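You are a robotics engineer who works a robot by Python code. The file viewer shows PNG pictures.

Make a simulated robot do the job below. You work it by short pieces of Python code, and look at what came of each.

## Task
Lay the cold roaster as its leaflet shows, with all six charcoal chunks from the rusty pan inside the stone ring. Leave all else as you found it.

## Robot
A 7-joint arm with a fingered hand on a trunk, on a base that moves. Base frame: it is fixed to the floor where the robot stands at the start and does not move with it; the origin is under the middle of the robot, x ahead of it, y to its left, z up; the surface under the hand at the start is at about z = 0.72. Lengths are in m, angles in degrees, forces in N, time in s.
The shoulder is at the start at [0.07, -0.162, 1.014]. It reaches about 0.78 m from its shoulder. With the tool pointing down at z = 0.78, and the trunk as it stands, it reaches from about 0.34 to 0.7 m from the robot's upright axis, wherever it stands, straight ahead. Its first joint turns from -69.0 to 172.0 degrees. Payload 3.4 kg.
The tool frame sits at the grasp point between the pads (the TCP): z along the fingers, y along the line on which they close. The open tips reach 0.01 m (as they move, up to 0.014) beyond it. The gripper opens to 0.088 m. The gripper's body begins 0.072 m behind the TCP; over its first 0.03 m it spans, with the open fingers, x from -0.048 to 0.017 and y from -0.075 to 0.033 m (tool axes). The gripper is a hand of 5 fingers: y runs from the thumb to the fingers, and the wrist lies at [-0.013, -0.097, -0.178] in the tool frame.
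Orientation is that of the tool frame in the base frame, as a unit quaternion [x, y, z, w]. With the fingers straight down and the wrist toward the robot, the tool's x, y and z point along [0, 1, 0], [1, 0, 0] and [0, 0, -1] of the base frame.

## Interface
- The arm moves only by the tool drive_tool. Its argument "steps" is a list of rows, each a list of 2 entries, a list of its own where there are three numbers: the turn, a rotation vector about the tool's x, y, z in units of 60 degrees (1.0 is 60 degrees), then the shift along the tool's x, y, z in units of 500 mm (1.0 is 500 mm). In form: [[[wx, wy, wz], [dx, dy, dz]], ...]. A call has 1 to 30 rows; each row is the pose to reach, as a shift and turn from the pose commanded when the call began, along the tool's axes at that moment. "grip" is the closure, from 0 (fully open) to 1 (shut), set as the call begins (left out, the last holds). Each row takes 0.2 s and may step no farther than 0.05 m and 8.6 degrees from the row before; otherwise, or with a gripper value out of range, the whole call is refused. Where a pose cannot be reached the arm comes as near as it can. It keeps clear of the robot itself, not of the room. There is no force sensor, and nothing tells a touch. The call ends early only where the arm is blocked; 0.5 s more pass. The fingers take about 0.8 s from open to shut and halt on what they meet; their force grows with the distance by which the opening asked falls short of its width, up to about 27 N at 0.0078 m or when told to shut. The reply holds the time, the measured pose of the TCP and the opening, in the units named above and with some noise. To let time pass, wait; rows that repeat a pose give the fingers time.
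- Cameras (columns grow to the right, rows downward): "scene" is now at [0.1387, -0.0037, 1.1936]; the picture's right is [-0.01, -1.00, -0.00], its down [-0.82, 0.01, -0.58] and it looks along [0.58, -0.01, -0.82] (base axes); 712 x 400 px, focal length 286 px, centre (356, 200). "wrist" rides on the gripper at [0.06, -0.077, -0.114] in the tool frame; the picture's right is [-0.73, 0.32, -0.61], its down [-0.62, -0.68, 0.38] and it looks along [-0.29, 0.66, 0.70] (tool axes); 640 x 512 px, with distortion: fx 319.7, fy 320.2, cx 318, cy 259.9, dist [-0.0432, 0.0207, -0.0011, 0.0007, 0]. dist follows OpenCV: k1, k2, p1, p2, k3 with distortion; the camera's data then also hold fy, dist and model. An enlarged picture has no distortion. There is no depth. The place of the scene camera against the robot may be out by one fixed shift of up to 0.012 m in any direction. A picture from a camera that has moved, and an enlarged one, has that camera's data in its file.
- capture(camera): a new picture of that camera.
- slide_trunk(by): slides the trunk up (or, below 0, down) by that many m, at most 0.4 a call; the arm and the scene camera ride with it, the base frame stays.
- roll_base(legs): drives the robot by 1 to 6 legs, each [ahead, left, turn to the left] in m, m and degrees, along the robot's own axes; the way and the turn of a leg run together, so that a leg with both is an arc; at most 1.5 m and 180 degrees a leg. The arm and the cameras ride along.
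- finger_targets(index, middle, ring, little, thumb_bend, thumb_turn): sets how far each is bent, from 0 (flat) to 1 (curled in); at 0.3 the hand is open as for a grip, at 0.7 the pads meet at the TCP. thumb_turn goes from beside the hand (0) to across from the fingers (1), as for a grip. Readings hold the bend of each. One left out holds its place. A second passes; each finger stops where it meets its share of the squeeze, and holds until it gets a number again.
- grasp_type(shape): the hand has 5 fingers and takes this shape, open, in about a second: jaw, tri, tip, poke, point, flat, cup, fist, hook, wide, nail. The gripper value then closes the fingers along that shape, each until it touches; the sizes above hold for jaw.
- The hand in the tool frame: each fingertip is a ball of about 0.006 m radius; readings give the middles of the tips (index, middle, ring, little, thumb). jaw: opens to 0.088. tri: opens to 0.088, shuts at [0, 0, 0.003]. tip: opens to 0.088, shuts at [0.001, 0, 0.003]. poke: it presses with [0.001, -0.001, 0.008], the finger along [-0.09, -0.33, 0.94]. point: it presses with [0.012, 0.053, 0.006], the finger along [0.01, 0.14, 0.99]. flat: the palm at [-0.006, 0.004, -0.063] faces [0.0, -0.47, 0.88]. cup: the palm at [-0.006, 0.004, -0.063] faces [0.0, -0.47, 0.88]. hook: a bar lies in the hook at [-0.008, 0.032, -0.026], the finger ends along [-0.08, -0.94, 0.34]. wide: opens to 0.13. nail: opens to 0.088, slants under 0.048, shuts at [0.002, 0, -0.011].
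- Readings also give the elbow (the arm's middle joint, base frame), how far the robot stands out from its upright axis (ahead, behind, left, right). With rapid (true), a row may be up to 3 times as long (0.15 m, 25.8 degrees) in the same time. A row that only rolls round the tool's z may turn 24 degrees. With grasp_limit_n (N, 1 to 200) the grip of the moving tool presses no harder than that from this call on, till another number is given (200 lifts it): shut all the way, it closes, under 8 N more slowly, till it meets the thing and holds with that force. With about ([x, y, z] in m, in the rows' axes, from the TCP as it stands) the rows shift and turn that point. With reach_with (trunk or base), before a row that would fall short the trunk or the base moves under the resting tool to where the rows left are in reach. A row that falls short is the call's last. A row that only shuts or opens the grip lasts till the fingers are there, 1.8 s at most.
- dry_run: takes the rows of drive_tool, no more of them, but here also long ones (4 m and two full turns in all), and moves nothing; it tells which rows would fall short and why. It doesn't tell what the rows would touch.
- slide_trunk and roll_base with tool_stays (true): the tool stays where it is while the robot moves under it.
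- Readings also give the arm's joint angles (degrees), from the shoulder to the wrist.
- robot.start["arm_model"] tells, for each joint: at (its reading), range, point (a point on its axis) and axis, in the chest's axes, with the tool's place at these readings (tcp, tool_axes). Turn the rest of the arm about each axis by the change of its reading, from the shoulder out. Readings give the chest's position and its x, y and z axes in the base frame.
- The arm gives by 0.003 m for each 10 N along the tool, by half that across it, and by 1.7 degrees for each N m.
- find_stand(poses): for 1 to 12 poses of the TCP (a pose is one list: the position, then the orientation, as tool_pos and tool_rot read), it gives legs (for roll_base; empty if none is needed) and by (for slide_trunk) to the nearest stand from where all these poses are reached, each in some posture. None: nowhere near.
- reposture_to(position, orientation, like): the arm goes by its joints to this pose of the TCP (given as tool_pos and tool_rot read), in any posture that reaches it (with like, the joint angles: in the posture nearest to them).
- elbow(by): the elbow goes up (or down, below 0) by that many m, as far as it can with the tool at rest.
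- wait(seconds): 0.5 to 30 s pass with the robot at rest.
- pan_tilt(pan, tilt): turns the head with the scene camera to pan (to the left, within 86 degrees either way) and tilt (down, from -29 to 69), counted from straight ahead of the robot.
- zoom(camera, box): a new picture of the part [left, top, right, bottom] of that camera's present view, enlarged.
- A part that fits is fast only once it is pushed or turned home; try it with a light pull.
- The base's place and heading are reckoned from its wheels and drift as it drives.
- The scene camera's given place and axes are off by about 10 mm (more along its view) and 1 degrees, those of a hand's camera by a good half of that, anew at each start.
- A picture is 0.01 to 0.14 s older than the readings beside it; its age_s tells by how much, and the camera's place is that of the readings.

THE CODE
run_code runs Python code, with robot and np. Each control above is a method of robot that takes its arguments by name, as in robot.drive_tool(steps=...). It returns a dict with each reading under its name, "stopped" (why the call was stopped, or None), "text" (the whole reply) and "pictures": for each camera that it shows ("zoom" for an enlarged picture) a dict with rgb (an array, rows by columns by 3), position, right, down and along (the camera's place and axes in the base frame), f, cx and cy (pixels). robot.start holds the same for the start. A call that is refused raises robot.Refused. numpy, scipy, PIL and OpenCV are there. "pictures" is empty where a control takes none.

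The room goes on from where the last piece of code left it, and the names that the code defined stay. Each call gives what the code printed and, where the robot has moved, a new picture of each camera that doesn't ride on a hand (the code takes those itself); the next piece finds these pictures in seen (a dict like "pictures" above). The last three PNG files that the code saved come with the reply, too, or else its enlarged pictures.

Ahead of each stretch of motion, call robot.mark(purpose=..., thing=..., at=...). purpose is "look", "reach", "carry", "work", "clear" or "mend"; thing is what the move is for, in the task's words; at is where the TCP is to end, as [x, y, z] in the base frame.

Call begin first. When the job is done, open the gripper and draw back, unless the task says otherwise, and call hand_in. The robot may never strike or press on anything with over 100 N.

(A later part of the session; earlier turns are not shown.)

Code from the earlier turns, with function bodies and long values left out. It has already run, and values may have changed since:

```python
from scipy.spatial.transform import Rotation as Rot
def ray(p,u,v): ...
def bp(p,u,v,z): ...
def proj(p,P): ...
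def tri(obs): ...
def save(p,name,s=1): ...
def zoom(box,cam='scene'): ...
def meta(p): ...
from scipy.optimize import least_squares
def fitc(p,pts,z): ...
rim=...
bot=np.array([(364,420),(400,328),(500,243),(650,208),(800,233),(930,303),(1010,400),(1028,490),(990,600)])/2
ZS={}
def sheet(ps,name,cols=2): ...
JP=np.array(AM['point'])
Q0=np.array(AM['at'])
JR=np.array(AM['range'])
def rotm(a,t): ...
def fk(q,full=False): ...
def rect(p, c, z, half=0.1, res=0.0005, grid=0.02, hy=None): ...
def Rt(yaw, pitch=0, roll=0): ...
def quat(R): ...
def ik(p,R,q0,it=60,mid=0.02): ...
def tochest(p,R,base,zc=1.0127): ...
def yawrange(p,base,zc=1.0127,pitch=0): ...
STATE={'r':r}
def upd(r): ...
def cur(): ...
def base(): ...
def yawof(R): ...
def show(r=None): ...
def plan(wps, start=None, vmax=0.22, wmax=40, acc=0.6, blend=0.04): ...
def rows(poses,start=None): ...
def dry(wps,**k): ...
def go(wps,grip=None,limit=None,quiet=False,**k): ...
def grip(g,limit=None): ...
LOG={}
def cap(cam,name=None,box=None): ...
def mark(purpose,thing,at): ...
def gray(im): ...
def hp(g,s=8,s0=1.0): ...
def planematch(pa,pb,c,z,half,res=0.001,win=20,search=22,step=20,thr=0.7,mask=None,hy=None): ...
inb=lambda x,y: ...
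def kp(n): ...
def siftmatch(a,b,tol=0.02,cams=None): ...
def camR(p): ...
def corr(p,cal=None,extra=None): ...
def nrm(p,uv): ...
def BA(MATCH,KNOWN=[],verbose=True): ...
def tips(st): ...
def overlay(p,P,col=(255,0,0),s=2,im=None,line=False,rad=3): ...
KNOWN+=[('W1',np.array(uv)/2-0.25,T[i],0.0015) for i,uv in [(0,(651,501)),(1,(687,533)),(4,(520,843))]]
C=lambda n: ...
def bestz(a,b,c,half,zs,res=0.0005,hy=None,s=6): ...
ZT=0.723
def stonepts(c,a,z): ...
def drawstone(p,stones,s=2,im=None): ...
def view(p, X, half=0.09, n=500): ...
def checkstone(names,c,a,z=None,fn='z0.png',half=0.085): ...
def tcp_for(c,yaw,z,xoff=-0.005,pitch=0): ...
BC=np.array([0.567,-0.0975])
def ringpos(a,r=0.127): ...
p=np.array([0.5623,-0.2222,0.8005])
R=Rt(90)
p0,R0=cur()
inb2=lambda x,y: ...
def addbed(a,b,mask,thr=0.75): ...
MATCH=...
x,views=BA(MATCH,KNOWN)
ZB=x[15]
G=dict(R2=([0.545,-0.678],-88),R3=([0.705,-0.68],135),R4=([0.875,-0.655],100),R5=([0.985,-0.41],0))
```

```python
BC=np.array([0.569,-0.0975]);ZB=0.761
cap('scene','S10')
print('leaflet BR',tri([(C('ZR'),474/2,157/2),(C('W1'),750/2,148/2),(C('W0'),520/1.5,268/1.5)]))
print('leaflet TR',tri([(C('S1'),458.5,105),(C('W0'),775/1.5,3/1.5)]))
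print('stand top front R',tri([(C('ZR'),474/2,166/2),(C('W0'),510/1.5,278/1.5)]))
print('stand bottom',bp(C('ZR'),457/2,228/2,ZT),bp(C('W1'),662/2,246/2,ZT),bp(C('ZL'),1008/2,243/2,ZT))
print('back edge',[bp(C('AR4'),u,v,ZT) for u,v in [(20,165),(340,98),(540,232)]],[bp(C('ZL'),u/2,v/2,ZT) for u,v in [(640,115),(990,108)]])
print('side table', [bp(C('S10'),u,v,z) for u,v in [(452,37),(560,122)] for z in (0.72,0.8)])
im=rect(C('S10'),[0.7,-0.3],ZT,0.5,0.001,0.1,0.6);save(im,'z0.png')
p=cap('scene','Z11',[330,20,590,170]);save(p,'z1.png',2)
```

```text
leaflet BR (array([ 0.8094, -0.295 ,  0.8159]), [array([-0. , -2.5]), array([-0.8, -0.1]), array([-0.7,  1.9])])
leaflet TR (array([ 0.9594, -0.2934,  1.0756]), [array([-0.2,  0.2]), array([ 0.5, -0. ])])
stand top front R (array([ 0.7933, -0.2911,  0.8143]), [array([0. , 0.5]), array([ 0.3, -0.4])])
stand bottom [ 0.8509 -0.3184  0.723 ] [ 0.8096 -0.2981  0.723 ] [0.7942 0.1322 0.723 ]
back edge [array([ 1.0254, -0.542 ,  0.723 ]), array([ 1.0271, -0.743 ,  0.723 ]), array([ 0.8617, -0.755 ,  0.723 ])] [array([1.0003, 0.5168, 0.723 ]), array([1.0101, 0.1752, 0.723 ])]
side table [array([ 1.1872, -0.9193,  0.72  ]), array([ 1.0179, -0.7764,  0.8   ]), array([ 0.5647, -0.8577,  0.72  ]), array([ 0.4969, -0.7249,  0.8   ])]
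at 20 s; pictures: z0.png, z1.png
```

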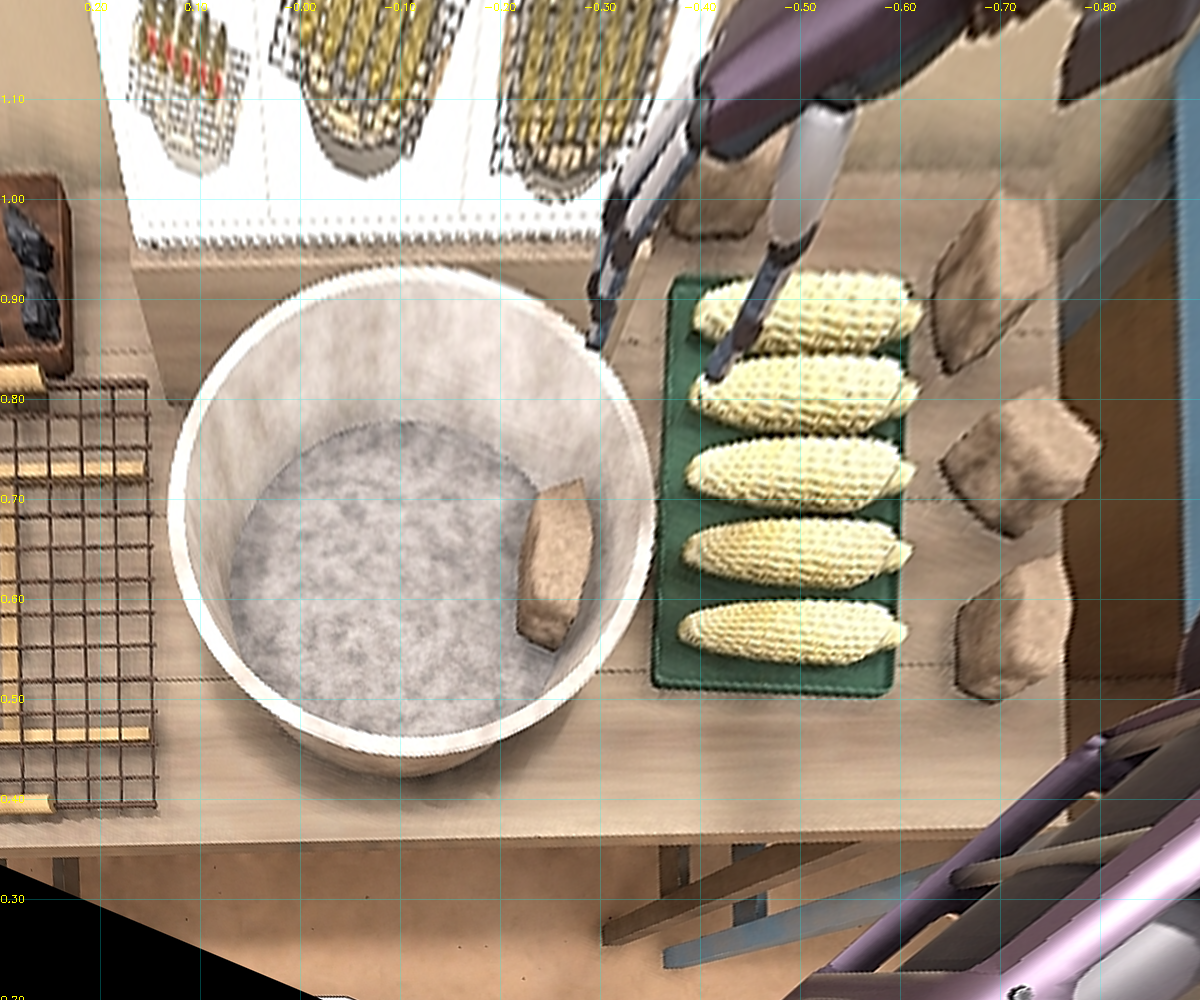

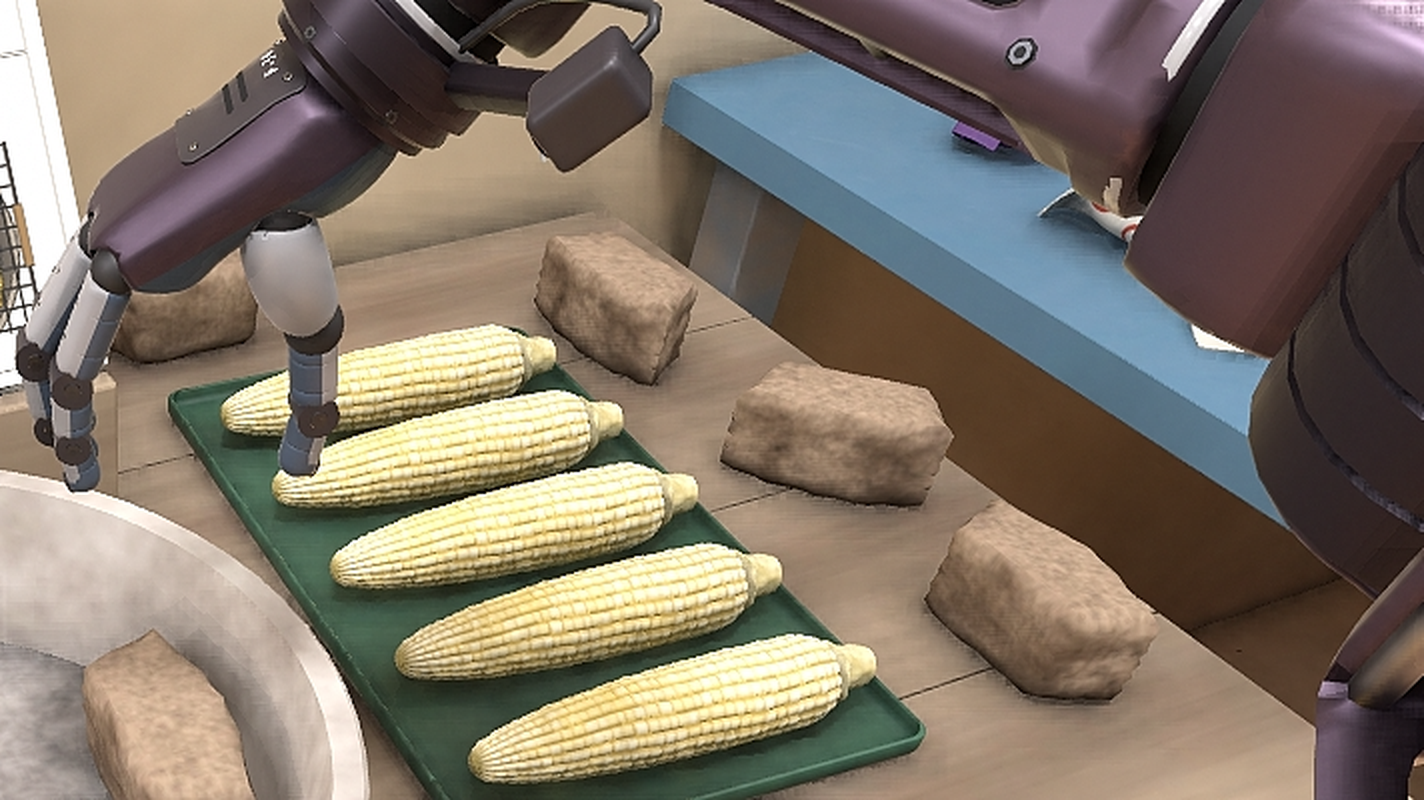

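```python
rng=np.random.default_rng(0)
def margin(q): return min((q-JR[:,0]).min(),(JR[:,1]-q).min())
SEEDS=[Q0,[96.9,93,-93.6,115,80.4,-57.8,17.8],[95.9,43.1,-100.7,58.9,133,-78,-79],[80,60,-70,80,40,-50,60],[70,30,-50,60,20,-60,90],[100,80,-90,70,30,-30,110]]
def reach(p,R,b,zc=1.0127):
    best=None
    for s in SEEDS:
        q,e=ik(*tochest(p,R,b,zc),s,40)
        if e<1e-3:
            _,_,pts,_=fk(q,True)
            if pts[3][2]>-0.13: return q
    return None
def wristd(p,R,b,zc=1.0127):
    pc,Rc=tochest(p,R,b,zc);return np.linalg.norm(pc+Rc@[-0.013,-0.097,-0.178]-JP[1])
tasks=dict(R2f=([0.545,-0.678,0.75],-88),R2t=([0.545,-0.678,0.75],92),R3t=([0.705,-0.68,0.75],-45),R4t=([0.875,-0.655,0.75],-80),R5=([0.985,-0.412,0.75],0),
 p45f=([*ringpos(-45),0.79],-45),p0=([*ringpos(0),0.79],0),p135t=([*ringpos(-135),0.79],45),p180t=([*ringpos(180),0.79],0))
for b in [(0.2,-0.33,30),(0.22,-0.3,30),(0.25,-0.3,20),(0.24,-0.28,25),(0.28,-0.3,10),(0.3,-0.3,0),(0.22,-0.33,35)]:
    print(b,{k:(reach(p,Rt(y),b) is not None,reach(np.add(p,[0,0,0.12]),Rt(y),b) is not None,round(wristd(p,Rt(y),b),3)) for k,(p,y) in tasks.items()})
```

```text
(0.2, -0.33, 30) {'R2f': (True, True, np.float64(0.255)), 'R2t': (True, True, np.float64(0.415)), 'R3t': (True, True, np.float64(0.353)), 'R4t': (True, False, np.float64(0.528)), 'R5': (True, True, np.float64(0.555)), 'p45f': (True, True, np.float64(0.392)), 'p0': (True, True, np.float64(0.416)), 'p135t': (False, False, np.float64(0.192)), 'p180t': (True, True, np.float64(0.326))}
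(0.22, -0.3, 30) {'R2f': (True, True, np.float64(0.26)), 'R2t': (True, True, np.float64(0.431)), 'R3t': (True, True, np.float64(0.355)), 'R4t': (True, True, np.float64(0.518)), 'R5': (True, True, np.float64(0.535)), 'p45f': (True, True, np.float64(0.356)), 'p0': (True, True, np.float64(0.381)), 'p135t': (False, False, np.float64(0.157)), 'p180t': (False, True, np.float64(0.297))}
(0.25, -0.3, 20) {'R2f': (True, False, np.float64(0.238)), 'R2t': (True, True, np.float64(0.407)), 'R3t': (True, True, np.float64(0.334)), 'R4t': (True, False, np.float64(0.502)), 'R5': (True, True, np.float64(0.525)), 'p45f': (True, True, np.float64(0.368)), 'p0': (True, True, np.float64(0.393)), 'p135t': (False, False, np.float64(0.175)), 'p180t': (False, True, np.float64(0.32))}
(0.24, -0.28, 25) {'R2f': (True, True, np.float64(0.259)), 'R2t': (True, True, np.float64(0.433)), 'R3t': (True, True, np.float64(0.352)), 'R4t': (True, False, np.float64(0.51)), 'R5': (True, True, np.float64(0.525)), 'p45f': (True, True, np.float64(0.343)), 'p0': (True, True, np.float64(0.368)), 'p135t': (False, False, np.float64(0.146)), 'p180t': (False, True, np.float64(0.289))}
(0.28, -0.3, 10) {'R2f': (False, False, np.float64(0.222)), 'R2t': (True, True, np.float64(0.387)), 'R3t': (True, True, np.float64(0.318)), 'R4t': (True, False, np.float64(0.491)), 'R5': (True, True, np.float64(0.519)), 'p45f': (True, True, np.float64(0.38)), 'p0': (True, True, np.float64(0.404)), 'p135t': (False, False, np.float64(0.191)), 'p180t': (False, False, np.float64(0.339))}
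(0.3, -0.3, 0) {'R2f': (False, False, np.float64(0.218)), 'R2t': (True, True, np.float64(0.379)), 'R3t': (True, True, np.float64(0.316)), 'R4t': (True, True, np.float64(0.494)), 'R5': (True, True, np.float64(0.527)), 'p45f': (True, True, np.float64(0.396)), 'p0': (True, True, np.float64(0.42)), 'p135t': (False, False, np.float64(0.206)), 'p180t': (False, False, np.float64(0.353))}
(0.22, -0.33, 35) {'R2f': (True, False, np.float64(0.242)), 'R2t': (True, True, np.float64(0.412)), 'R3t': (True, True, np.float64(0.338)), 'R4t': (True, True, np.float64(0.505)), 'R5': (True, True, np.float64(0.527)), 'p45f': (True, True, np.float64(0.365)), 'p0': (True, True, np.float64(0.389)), 'p135t': (False, False, np.float64(0.17)), 'p180t': (True, True, np.float64(0.314))}
at 20 s; pictures: none, as the robot has not moved
```

```python
for b in [(0.1,-0.25,0),(0.1,-0.22,5),(0.12,-0.25,5)]:
    print(b,{k:(reach(p,Rt(y),b) is not None,reach(np.add(p,[0,0,0.12]),Rt(y),b) is not None,round(float(wristd(p,Rt(y),b)),3)) for k,(p,y) in tasks.items() if k in('R2f','R3t','p45f','p135t')})
STANDS={0:np.zeros(3)};STATE['stand']=0
def Tw(k=None):
    t=STANDS[STATE['stand'] if k is None else k];return Rot.from_euler('z',t[2]).as_matrix(),np.array([t[0],t[1],0])
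def cur():
    r=STATE['r'];A,t=Tw();return A@np.array(r['tool_pos'],float)+t,A@Rot.from_quat(r['tool_rot']).as_matrix()
def base():
    b=np.array(STATE['r']['robot x, y, heading'],float);A,t=Tw();return np.r_[(A@[b[0],b[1],0]+t)[:2],b[2]+np.degrees(STANDS[STATE['stand']][2])]
def show(r=None):
    r=STATE['r'];p,R=cur()
    print('t',r['time'],'pos',p,'yaw %.1f'%yawof(R),'z',R[:,2].round(3),'w',r['grip_width'],'q',r['joint angles'],'elb',r['elbow'],'base',base(),'stop',r['stopped'])
def mark(purpose,thing,at):
    A,t=Tw();robot.mark(purpose=purpose,thing=thing,at=[float(x) for x in A.T@(np.array(at,float)-t)])
_cap=cap
def cap(cam,name=None,box=None):
    p=_cap(cam,name,box);p['stand']=STATE['stand'];return p
def W(p):
    q=corr(p);A,t=Tw(p.get('stand',0));q['position']=A@q['position']+t
    for k in('right','down','along'): q[k]=A@q[k]
    return q
C=lambda n:W(LOG[n])
def zoomat(name,X,half=0.1,cam='scene'):
    p=W(cap(cam));u,v=proj(p,X)[0];d=(np.array(X)-p['position'])@p['along'];h=half/d*p['f']*np.sqrt(np.linalg.norm(np.array(X)-p['position'])/d)
    H,Wd=p['rgb'].shape[:2]
    return cap(cam,name,[max(0,u-h),max(0,v-h*0.8),min(Wd,u+h),min(H,v+h*0.8)])
def legto(b,b0=None):
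    b0=base() if b0 is None else b0;th=np.radians(b[2]-b0[2]);d=Rot.from_euler('z',-b0[2],degrees=True).apply([b[0]-b0[0],b[1]-b0[1],0])[:2]
    if abs(th)>1e-4:
        V=np.array([[np.sin(th),-(1-np.cos(th))],[1-np.cos(th),np.sin(th)]])/th;d=np.linalg.solve(V,d)
    return [float(d[0]),float(d[1]),float(np.degrees(th))]
def tcp_after(b):
    b0=base();p,_=cur();l=Rot.from_euler('z',b[2]-b0[2],degrees=True).apply(p-[b0[0],b0[1],0]);return l+[b[0],b[1],0]
def roll(b,**k):
    r=upd(robot.roll_base(legs=[legto(b)],**k));n=max(STANDS)+1;STANDS[n]=STANDS[STATE['stand']].copy();STATE['stand']=n;show();return r
def relocate(name,ref='Z4',mask=None,search=22,apply=True,thr=0.7):
    m=planematch(C(ref),C(name),BC,ZB,0.2,mask=mask or inb2,win=14,search=search,thr=thr,step=12)
    A=np.array([p[:2] for p,q,_ in m]);B=np.array([q[:2] for p,q,_ in m])
    f=lambda x:((B-BC)@np.array([[np.cos(x[2]),np.sin(x[2])],[-np.sin(x[2]),np.cos(x[2])]])+BC+x[:2]-A).ravel()
    s=least_squares(f,np.r_[np.median(A-B,0),0],loss='cauchy',f_scale=0.0005);x=s.x
    print('reloc n',len(m),'shift',x[:2],'deg',np.degrees(x[2]),'res',np.median(np.abs(s.fun)))
    if apply:
        k=LOG[name]['stand'];t=STANDS[k];M=Rot.from_euler('z',x[2]).as_matrix()[:2,:2]
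        STANDS[k]=np.r_[M@(t[:2]-BC)+BC+x[:2],t[2]+x[2]]
    return x
```

```text
(0.1, -0.25, 0) {'R2f': (True, False, 0.407), 'R3t': (True, True, 0.511), 'p45f': (True, True, 0.501), 'p135t': (True, True, 0.292)}
(0.1, -0.22, 5) {'R2f': (False, True, 0.412), 'R3t': (True, True, 0.516), 'p45f': (True, True, 0.469), 'p135t': (True, True, 0.264)}
(0.12, -0.25, 5) {'R2f': (False, True, 0.381), 'R3t': (True, True, 0.484), 'p45f': (True, True, 0.469), 'p135t': (True, True, 0.261)}
at 20 s; pictures: none, as the robot has not moved
```

```python
def shifted(wps,b):
    b0=base();A=Rot.from_euler('z',b0[2]-b[2],degrees=True).as_matrix()
    return [(A@(np.array(w[0],float)-[b[0],b[1],0])+[b0[0],b0[1],0],A@w[1],*w[2:]) for w in wps]
def scan(p,R,b,n=40,zc=1.0127):
    out=[]
    for i in range(n):
        s=rng.uniform(JR[:,0],JR[:,1]);s[0]=rng.uniform(30,140);s[1]=rng.uniform(10,110);s[2]=rng.uniform(-130,0);s[3]=80
        q,e=ik(*tochest(p,R,b,zc),s,50)
        if e<1e-3: out.append((margin(q),fk(q,True)[2][3][2]+zc,q))
    out.sort(key=lambda t:-t[0]);return out
for b in [(0.1,-0.25,0),(0.1,-0.28,-10),(0.1,-0.25,-15)]:
    print(b)
    for o in scan([0.545,-0.678,0.75],Rt(-88),b)[:3]: print(round(o[0],1),round(o[1],2),o[2].round(0))
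    dry(shifted([([0.6,-0.6,0.92],Rt(-20)),([0.545,-0.678,0.85],Rt(-88)),([0.545,-0.678,0.75],Rt(-88)),([0.545,-0.678,0.88],Rt(-88)),([*ringpos(-45),0.88],Rt(-45)),([*ringpos(-45),0.79],Rt(-45))],b))
```

```text
(0.1, -0.25, 0)
10.0 1.1 [ -56.  126.   20.  101. -109.   70.  -45.]
7.0 1.09 [-58. 123.  26. 101.  69. -74. 134.]
1.9 0.84 [ 52. -13.  58. 101. -66. -79.  18.]
30 would fall short: row 14, 15, 16, 17, 18, 19, 20, 21, 22, 23 (row 14: joint 3, 6 at its end (1 is at the shoulder); short by 0.015 m and 8.0 degrees; another posture of the arm reaches the last pose; with reach_with the robot looks for a place from which the rows are in reach)
fingertips at the last pose, as now bent (base frame): [[0.588, 0.036, 0.786], [0.579, 0.025, 0.786], [0.569, 0.015, 0.79], [0.561, 0.005, 0.801], [0.535, 0.083, 0.788]]
(0.1, -0.28, -10)
3.5 1.09 [ 112.   40. -144.   98. -106.   75.  -43.]
2.7 1.09 [ 113.   40. -144.   98.   74.  -74.  137.]
2.5 1.07 [ 110.   43. -139.   98.   71.  -79.  136.]
30 would fall short: row 28, 29, 30 (row 28: the arm would meet the robot's body; short by 0.03 m and 3.0 degrees; no clear posture reaches the last pose from here; it does with the base 0.071 m ahead and 0.071 to the left; it does with the tool turned by [15.0, 3.0, 0.0] degrees about the base axes; with reach_with the robot looks for a place from which the rows are in reach)
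fingertips at the last pose, as now bent (base frame): [[0.567, 0.167, 0.786], [0.56, 0.155, 0.786], [0.552, 0.143, 0.79], [0.545, 0.132, 0.801], [0.507, 0.203, 0.788]]
(0.1, -0.25, -15)
6.5 1.08 [ 109.   36. -141.   91.   74.  -73.  131.]
6.0 1.07 [ 108.   38. -138.   91. -108.   75.  -50.]
2.6 1.06 [ 105.   40. -132.   91.   70.  -78.  129.]
30 would fall short: row 28, 29, 30 (row 28: the arm would meet the robot's body; short by 0.032 m and 3.0 degrees; no clear posture reaches the last pose from here; it does with the base 0.071 m ahead and 0.071 to the left; it does with the tool turned by [15.0, 4.0, 0.0] degrees about the base axes; with reach_with the robot looks for a place from which the rows are in reach)
fingertips at the last pose, as now bent (base frame): [[0.558, 0.186, 0.786], [0.552, 0.174, 0.786], [0.545, 0.162, 0.79], [0.539, 0.15, 0.801], [0.494, 0.218, 0.788]]
at 20 s; pictures: scene
```

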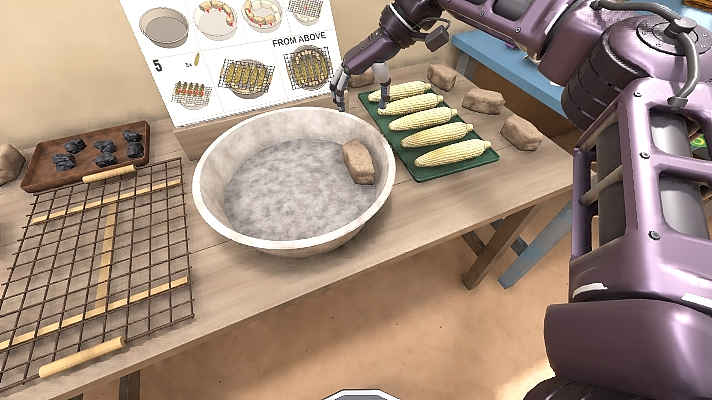

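```python
def bestq(p,R,b,zc=1.0127,q0=None):
    pc,Rc=tochest(p,R,b,zc);best=(-99,None)
    for s in ([q0] if q0 is not None else [])+[[100,55,-110,90,80,-70,0],[105,40,-130,90,70,-70,110],[96,43,-100,59,133,-70,-79]]:
        q=np.array(s,float);ok=False
        for it in range(25):
            q,e=ik(pc,Rc,q,25)
            if e>1.5e-3: break
            el=fk(q,True)[2][3][2]+zc
            if margin(q)>best[0] and el>0.93 and q[5]<20 and q[0]>20: best=(margin(q),q.copy())
            pp,RR,pts,ax=fk(q,True);J=np.vstack([np.cross(ax,pp-pts).T,ax.T]);nv=np.linalg.svd(J)[2][-1]
            g=np.exp(-(q-JR[:,0])/8)-np.exp(-(JR[:,1]-q)/8)
            st=np.sign(g@nv)*max(1,8-it*0.4)
            q=q+nv*st
        if best[0]>8: break
    return best
tasks=dict(R2t=([0.545,-0.678,0.75],92),p45t=([*ringpos(-45),0.79],135),R5=([0.985,-0.412,0.75],0),p0=([*ringpos(0),0.79],0),R4t=([0.875,-0.655,0.75],-80),R3t=([0.705,-0.68,0.75],-45))
for zc in (1.0127,1.08):
  for b in [(0.22,-0.3,30),(0.25,-0.3,20),(0.28,-0.3,10),(0.3,-0.3,0),(0.28,-0.33,5)]:
    print(zc,b,{k:(int(bestq(p,Rt(y),b,zc)[0]),int(bestq(np.add(p,[0,0,0.1]),Rt(y),b,zc)[0])) for k,(p,y) in tasks.items()})
```

```text
1.0127 (0.22, -0.3, 30) {'R2t': (14, 5), 'p45t': (24, 16), 'R5': (38, 29), 'p0': (13, 14), 'R4t': (7, -99), 'R3t': (28, 21)}
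1.0127 (0.25, -0.3, 20) {'R2t': (17, 7), 'p45t': (27, 19), 'R5': (36, 29), 'p0': (16, 18), 'R4t': (7, -99), 'R3t': (23, 20)}
1.0127 (0.28, -0.3, 10) {'R2t': (19, 9), 'p45t': (29, 20), 'R5': (36, 29), 'p0': (12, 15), 'R4t': (8, 1), 'R3t': (14, 13)}
1.0127 (0.3, -0.3, 0) {'R2t': (20, 11), 'p45t': (27, 19), 'R5': (35, 31), 'p0': (4, 7), 'R4t': (9, 4), 'R3t': (7, -99)}
1.0127 (0.28, -0.33, 5) {'R2t': (23, 14), 'p45t': (26, 18), 'R5': (35, 30), 'p0': (5, 7), 'R4t': (7, 2), 'R3t': (4, -99)}
1.08 (0.22, -0.3, 30) {'R2t': (18, 12), 'p45t': (29, 22), 'R5': (42, 35), 'p0': (12, 13), 'R4t': (15, 3), 'R3t': (34, 26)}
1.08 (0.25, -0.3, 20) {'R2t': (22, 14), 'p45t': (31, 25), 'R5': (42, 34), 'p0': (14, 17), 'R4t': (12, 3), 'R3t': (27, 21)}
1.08 (0.28, -0.3, 10) {'R2t': (24, 16), 'p45t': (31, 26), 'R5': (40, 33), 'p0': (10, 12), 'R4t': (12, 5), 'R3t': (17, 11)}
1.08 (0.3, -0.3, 0) {'R2t': (25, 18), 'p45t': (29, 25), 'R5': (39, 34), 'p0': (3, 5), 'R4t': (12, 7), 'R3t': (13, 3)}
1.08 (0.28, -0.33, 5) {'R2t': (29, 20), 'p45t': (29, 24), 'R5': (40, 33), 'p0': (4, 6), 'R4t': (11, 6), 'R3t': (10, -99)}
at 20 s; pictures: none, as the robot has not moved
```

```python
SC=(0.25,-0.30,18)
wp=shifted([([0.57,-0.655,0.85],Rt(90))],SC)
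print(wp[0][0]);dry(wp)
mark('reach','stone',[0.57,-0.655,0.92])
go(wp,grip=0.1)
upd(robot.slide_trunk(by=0.07))
print(legto(SC))
roll(SC)
upd(robot.pan_tilt(pan=-25,tilt=58))
print(STATE['r']['text'])
save(cap('wrist','W6'),'z1.png',1.5)
```

```text
[ 0.1949 -0.4385  0.85  ]
12 every row is in reach
fingertips at the last pose, as now bent (base frame): [[0.2, -0.406, 0.846], [0.214, -0.409, 0.846], [0.227, -0.414, 0.85], [0.24, -0.417, 0.861], [0.183, -0.475, 0.848]]
t 24.0 pos [ 0.1923 -0.4407  0.8517] yaw 71.6 z [ 0.004  0.001 -1.   ] w 0.0799 q [66.6, 123.6, -78.5, 106.9, 137.6, -79.5, -95.5] elb [-0.0638, -0.4348, 1.08] base [ 0.0018 -0.0013 -0.2   ] stop None
[0.1998387549623677, -0.33490898872009534, 18.2]
t 27.8 pos [ 0.5726 -0.6603  0.9216] yaw 89.5 z [-0.002  0.002 -1.   ] w 0.0799 q [66.8, 123.7, -78.5, 107.5, 137.4, -79.3, -95.0] elb [0.3247, -0.7354, 1.1487] base [ 0.252  -0.3032 18.3   ] stop None
time: 28.9
tool_pos: [0.5712, -0.6611, 0.9224]
tool_rot: [0.004, 1.0, 0.0, 0.002]
grip_width: 0.0799
shape: jaw
bend: [0.33, 0.34, 0.34, 0.35, 0.34, 0.98]
fingertips: [[0.0051, 0.046, 0.004], [-0.01, 0.0443, 0.0023], [-0.0222, 0.0458, 0.0003], [-0.0361, 0.0443, -0.0144], [0.0003, -0.046, 0.0015]]
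joint angles: [66.8, 123.6, -78.7, 107.1, 137.4, -79.4, -95.3]
elbow: [0.3236, -0.7351, 1.1489]
trunk travel left (down, up): [-0.572, 0.368]
robot x, y, heading: [0.2499, -0.3058, 17.8]
stands out: [0.261, 0.261, 0.261, 0.595]
chest position: [0.2518, -0.3044, 1.0845]
chest axes: [[0.9515, 0.3078, 0.0007], [-0.3078, 0.9515, 0.0026], [0.0001, -0.0027, 1.0]]
head pan, tilt: [-25.0, 58.0]
at 29 s; pictures: scene, z1.png
```

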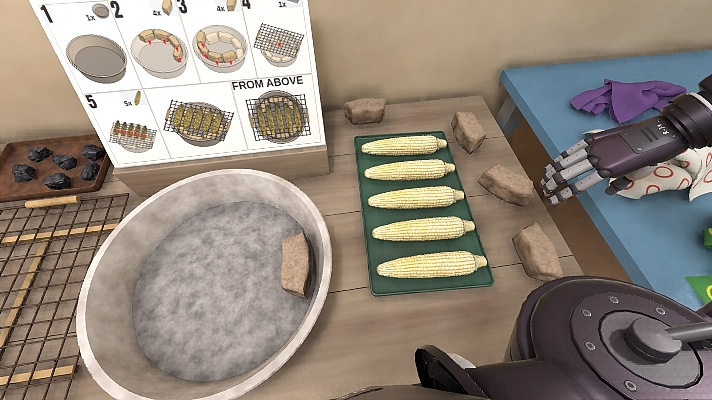

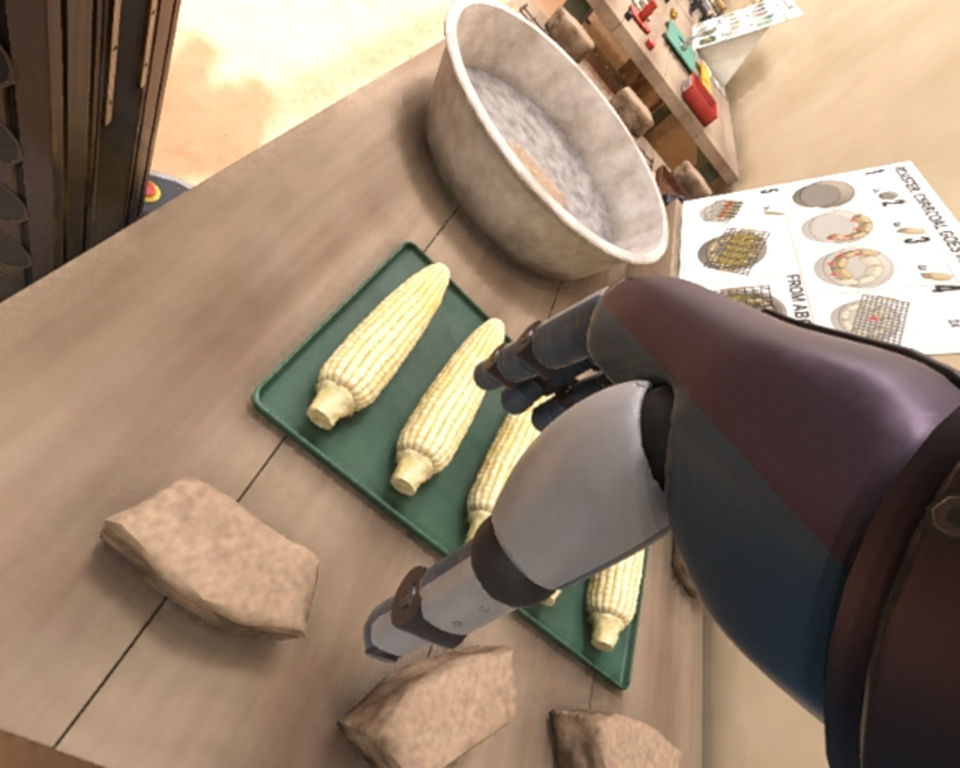

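```python
cap('scene','S11');zoomat('Z12',[*BC,ZB],0.2)
relocate('Z12');relocate('Z12',search=6)
print(STANDS)
for k in G: zoomat('C'+k,[*G[k][0],0.748],0.09)
print('side corner',tri([(C('Z11'),672/2,80/2),(C('S11'),503,68)]))
print('table corner',tri([(C('Z11'),592/2,212/2),(C('S11'),481,95)]))
print('column',[bp(C('W6'),u/1.5,v/1.5,z) for u,v in [(165,100)] for z in (0.72,0.6,0.5)])
G=dict(R2=([0.545,-0.676],-88),R3=([0.704,-0.683],135),R4=([0.875,-0.655],100),R5=([0.985,-0.413],0))
sheet([drawstone(view(C(n),[*G[k][0],0.748],0.085),[(*G[k],ZT)],1) for n,k in [('CR2','R2'),('CR3','R3'),('CR4','R4'),('CR5','R5'),('W6','R2'),('W6','R3'),('W6','R4')]]+[drawstone(view(C('Z12'),[*ringpos(-90),0.785],0.085),[(ringpos(-90),-90,ZB)],1)],'z0.png',4)
```

```text
reloc n 287 shift [-0.003   0.0005] deg 0.19669279116799238 res 4.422663760111911e-05
reloc n 297 shift [-0.  0.] deg -0.0038158880806428456 res 3.4421595898649626e-05
{0: array([0., 0., 0.]), 1: array([-0.0034, -0.0014,  0.0034])}
side corner (array([ 1.0432, -0.7958,  0.7956]), [array([-1. , -0.5]), array([0.5, 0.3])])
table corner (array([ 1.0528, -0.7676,  0.7065]), [array([2.4, 0.9]), array([-1. , -0.7])])
column [array([ 0.304 , -0.4184,  0.72  ]), array([ 0.2249, -0.2989,  0.6   ]), array([ 0.159 , -0.1993,  0.5   ])]
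at 29 s; pictures: z0.png
```

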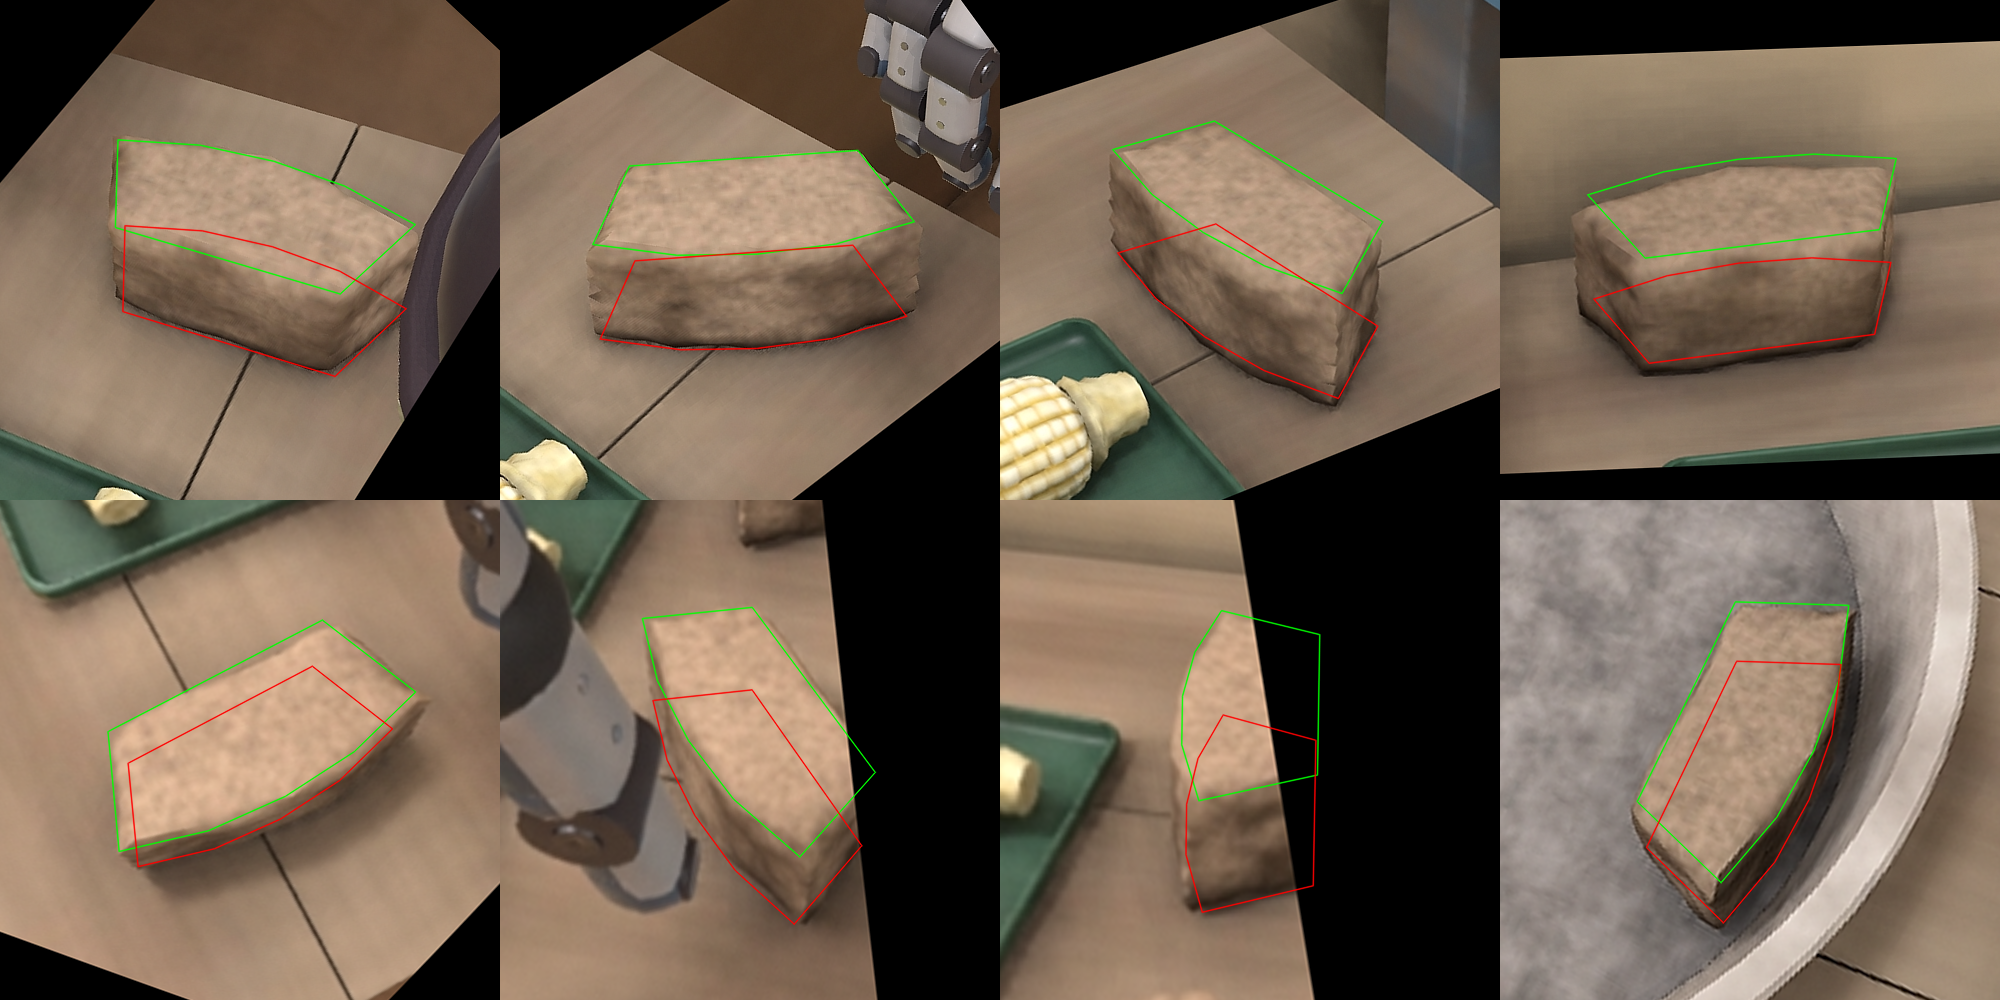

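```python
POLY=np.array([(-0.024,-0.040),(-0.024,0.040),(0.014,0.055),(0.0215,0.027),(0.024,0),(0.0215,-0.027),(0.014,-0.055)])
SH=0.047
def tcp_for(c,yaw,z,xoff=-0.005,yoff=-0.001,pitch=0):
    R=Rt(yaw,pitch);return np.array([c[0],c[1],z])-R[:,0]*xoff-R[:,1]*yoff,R
p,R=tcp_for([0.5465,-0.677],92,0.751)
wp=[(p+[0,0,0.06],R,None,0.04),(p,R,0.08)]
pp,Rp=tcp_for(ringpos(-46,0.122),134,0.85)
dry(wp+[(p+[0,0,0.13],R),(pp+[0,0,0.04],Rp),(pp-[0,0,0.06],Rp)])
mark('reach','stone',p)
go(wp)
grip(1.0)
cap('wrist','W7')
p0,R0=cur()
mark('carry','stone',pp)
go([(p0+[0,0,0.04],R0,0.06)]);print(STATE['r']['fingertips'])
cap('wrist','W8')
def inhand(n,xo=-0.005,yo=-0.001,zo=0.028,out=-1,dyaw=0):
    st=LOG[n]['state'];A,t=Tw(LOG[n]['stand']);p=A@np.array(st['tool_pos'])+t;R=A@Rot.from_quat(st['tool_rot']).as_matrix()
    c=p+R@[xo,yo,zo];return c[:2],yawof(R)+(180 if out<0 else 0)+dyaw,c[2]
def showhand(names,fn='z0.png',**k):
    ims=[]
    for n in names:
        c,a,z=inhand(n,**k);ims.append(drawstone(view(C(n),[*c,z+0.025],0.085,600),[(c,a,z)],1))
    sheet(ims,fn,min(3,len(ims)))
showhand(['W7','W8'])
```

```text
26 every row is in reach
fingertips at the last pose, as now bent (base frame): [[0.617, -0.159, 0.786], [0.627, -0.15, 0.787], [0.637, -0.14, 0.79], [0.647, -0.131, 0.805], [0.684, -0.222, 0.788]]
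t 31.7 pos [ 0.5405 -0.6746  0.7495] yaw 92.0 z [-0.002  0.002 -1.   ] w 0.0799 q [70.8, 113.4, -114.7, 98.7, 137.6, -57.8, -120.0] elb [0.3628, -0.7426, 1.1066] base [ 0.2476 -0.3063 17.9929] stop None
t 33.7 pos [ 0.5408 -0.6742  0.7496] yaw 92.0 z [-0.002  0.002 -1.   ] w 0.0478 q [70.8, 113.4, -114.7, 98.7, 137.5, -57.7, -120.0] elb [0.3628, -0.7426, 1.1066] base [ 0.2476 -0.3063 17.9929] stop None
[[0.005, 0.0273, 0.0037], [-0.0092, 0.0272, 0.0028], [-0.0228, 0.0241, 0.0007], [-0.0359, 0.0227, -0.0109], [0.0003, -0.0346, 0.0029]] [0.51, 0.51, 0.54, 0.57, 0.46, 0.99]
t 34.9 pos [ 0.5421 -0.6753  0.7896] yaw 92.0 z [-0.002  0.004 -1.   ] w 0.034 q [68.7, 117.8, -105.9, 102.2, 135.6, -63.3, -114.9] elb [0.3469, -0.7399, 1.1214] base [ 0.2476 -0.3063 17.9929] stop None
[[0.0045, 0.0245, 0.0037], [-0.0097, 0.0232, 0.003], [-0.0228, 0.0227, -0.0005], [-0.036, 0.0207, -0.0105], [0.0014, -0.0303, 0.0037]]
at 35 s; pictures: scene, z0.png
```

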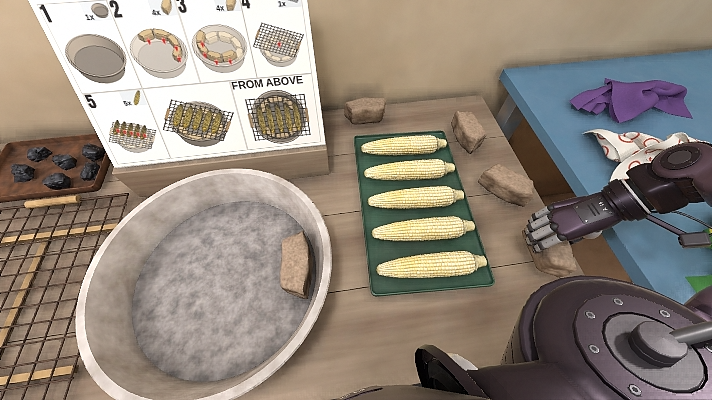

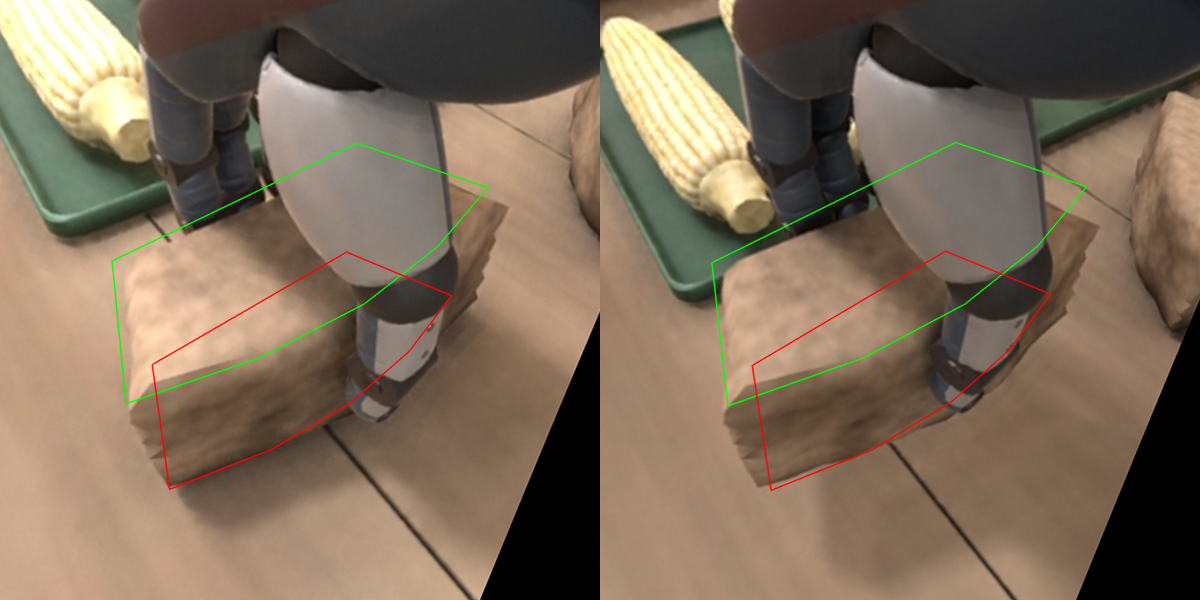

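```python
p0,R0=cur()
def hold_pose(c,yaw,zbot,xo=-0.005,yo=-0.002,zo=0.030,roll=0,pitch=0):
    R=Rt(yaw,pitch,roll);return np.array([c[0],c[1],zbot])-R@[xo,yo,zo],R
pp,Rp=hold_pose(ringpos(-46,0.124),134,0.822,roll=-3)
wp=[([0.555,-0.63,0.89],Rt(95),None,0.06),(pp+[0,-0.02,0.045],Rt(130),None,0.03),(pp,Rp,0.1)]
mark('carry','stone',pp)
go(wp);print(STATE['r']['fingertips'])
cap('wrist','W9');zoomat('Z13',[*ringpos(-46),0.83],0.12)
ims=[]
for n in ['Z13','W9']:
    c,a,z=inhand(n,-0.005,-0.002,0.030);ims.append(drawstone(view(C(n),[*c,z+0.025],0.1,700),[(c,a,z)],1))
print(c,a,z)
sheet(ims,'z0.png')
```

```text
t 39.2 pos [ 0.6484 -0.1882  0.8518] yaw 133.9 z [ 0.035  0.025 -0.999] w 0.0326 q [77.1, 37.3, -82.8, 104.1, 108.0, -67.1, -56.0] elb [0.6648, -0.5152, 1.0301] base [ 0.2476 -0.3063 17.9929] stop None
[[0.0045, 0.0245, 0.0037], [-0.0091, 0.0233, 0.0033], [-0.0228, 0.0227, -0.0005], [-0.0359, 0.0225, -0.0101], [-0.0017, -0.0312, 0.0026]]
[ 0.6544 -0.1854] 313.88860058794387 0.8220541193599417
at 39 s; pictures: scene, z0.png
```

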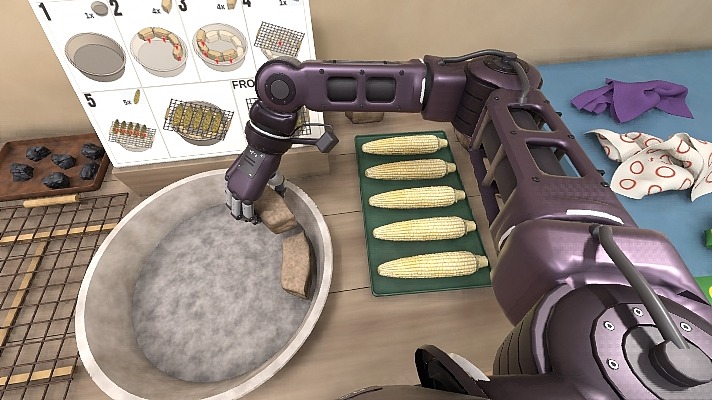

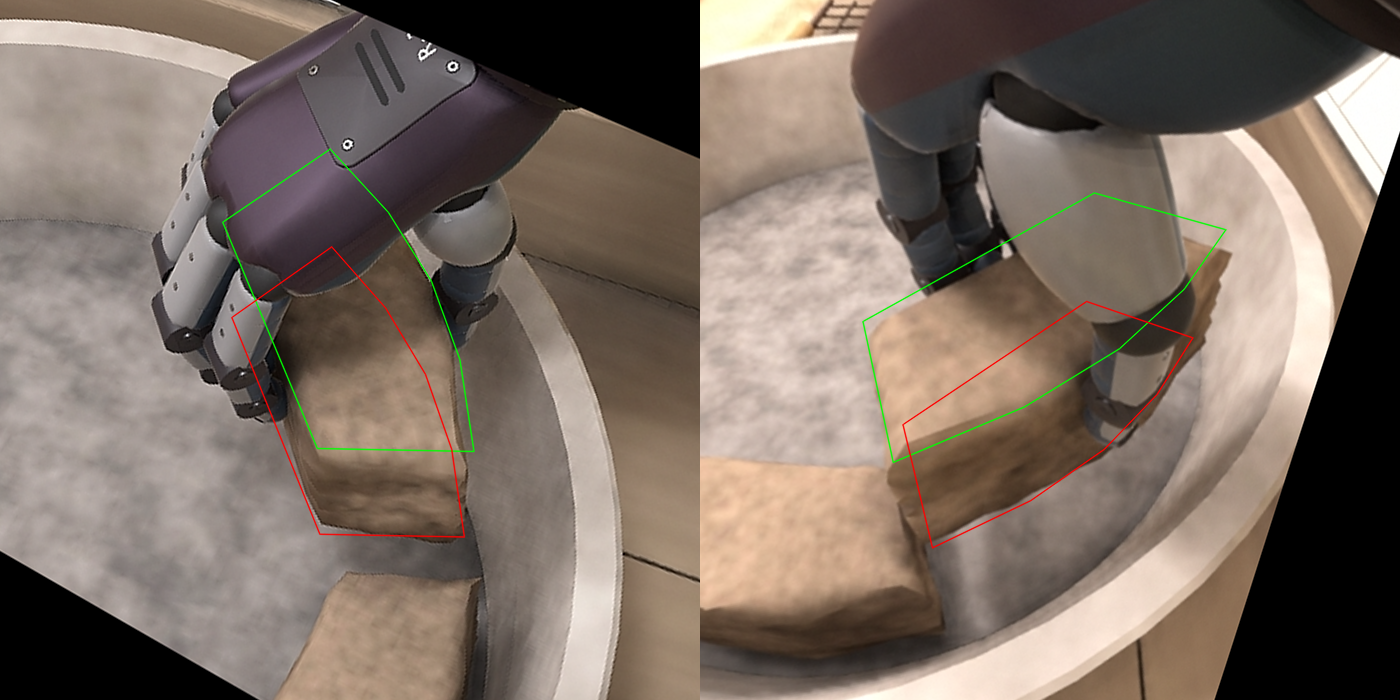

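```python
def setdown(a,yaw,r=0.129,thing='stone',zb=None,**k):
    zb=ZB+0.0005 if zb is None else zb
    p,R=hold_pose(ringpos(a,r),yaw,zb,**k);p1,_=hold_pose(ringpos(a,r-0.002),yaw,zb+0.03,**k)
    mark('carry',thing,p)
    go([(p1,R,0.07,0.015),(p,R,0.04)]);print('aim',p,STATE['r']['fingertips'])
def checkring(a,r=0.129,da=0,fn='z0.png',others=[]):
    n=len(LOG);cap('wrist',f'w{n}');zoomat(f'z{n}',[*ringpos(a),0.785],0.13)
    st=[(ringpos(a,r),a+da,ZB)]+others
    sheet([drawstone(view(C(k),[*ringpos(a),0.785],0.11,700),st,1) for k in (f'z{n}',f'w{n}')],fn)
setdown(-46,134,zo=0.032,roll=-3)
checkring(-46)
```

```text
t 40.8 pos [ 0.6534 -0.1953  0.7947] yaw 134.4 z [ 0.042  0.045 -0.998] w 0.0327 q [70.1, 37.7, -84.2, 100.7, 104.0, -63.5, -62.9] elb [0.6494, -0.5162, 0.9988] base [ 0.2476 -0.3063 17.9929] stop None
aim [ 0.6524 -0.1935  0.7932] [[0.0045, 0.0245, 0.0037], [-0.0091, 0.0233, 0.0033], [-0.0228, 0.0227, -0.0005], [-0.0359, 0.0225, -0.0101], [-0.0017, -0.0312, 0.0026]]
at 41 s; pictures: scene, z0.png
```

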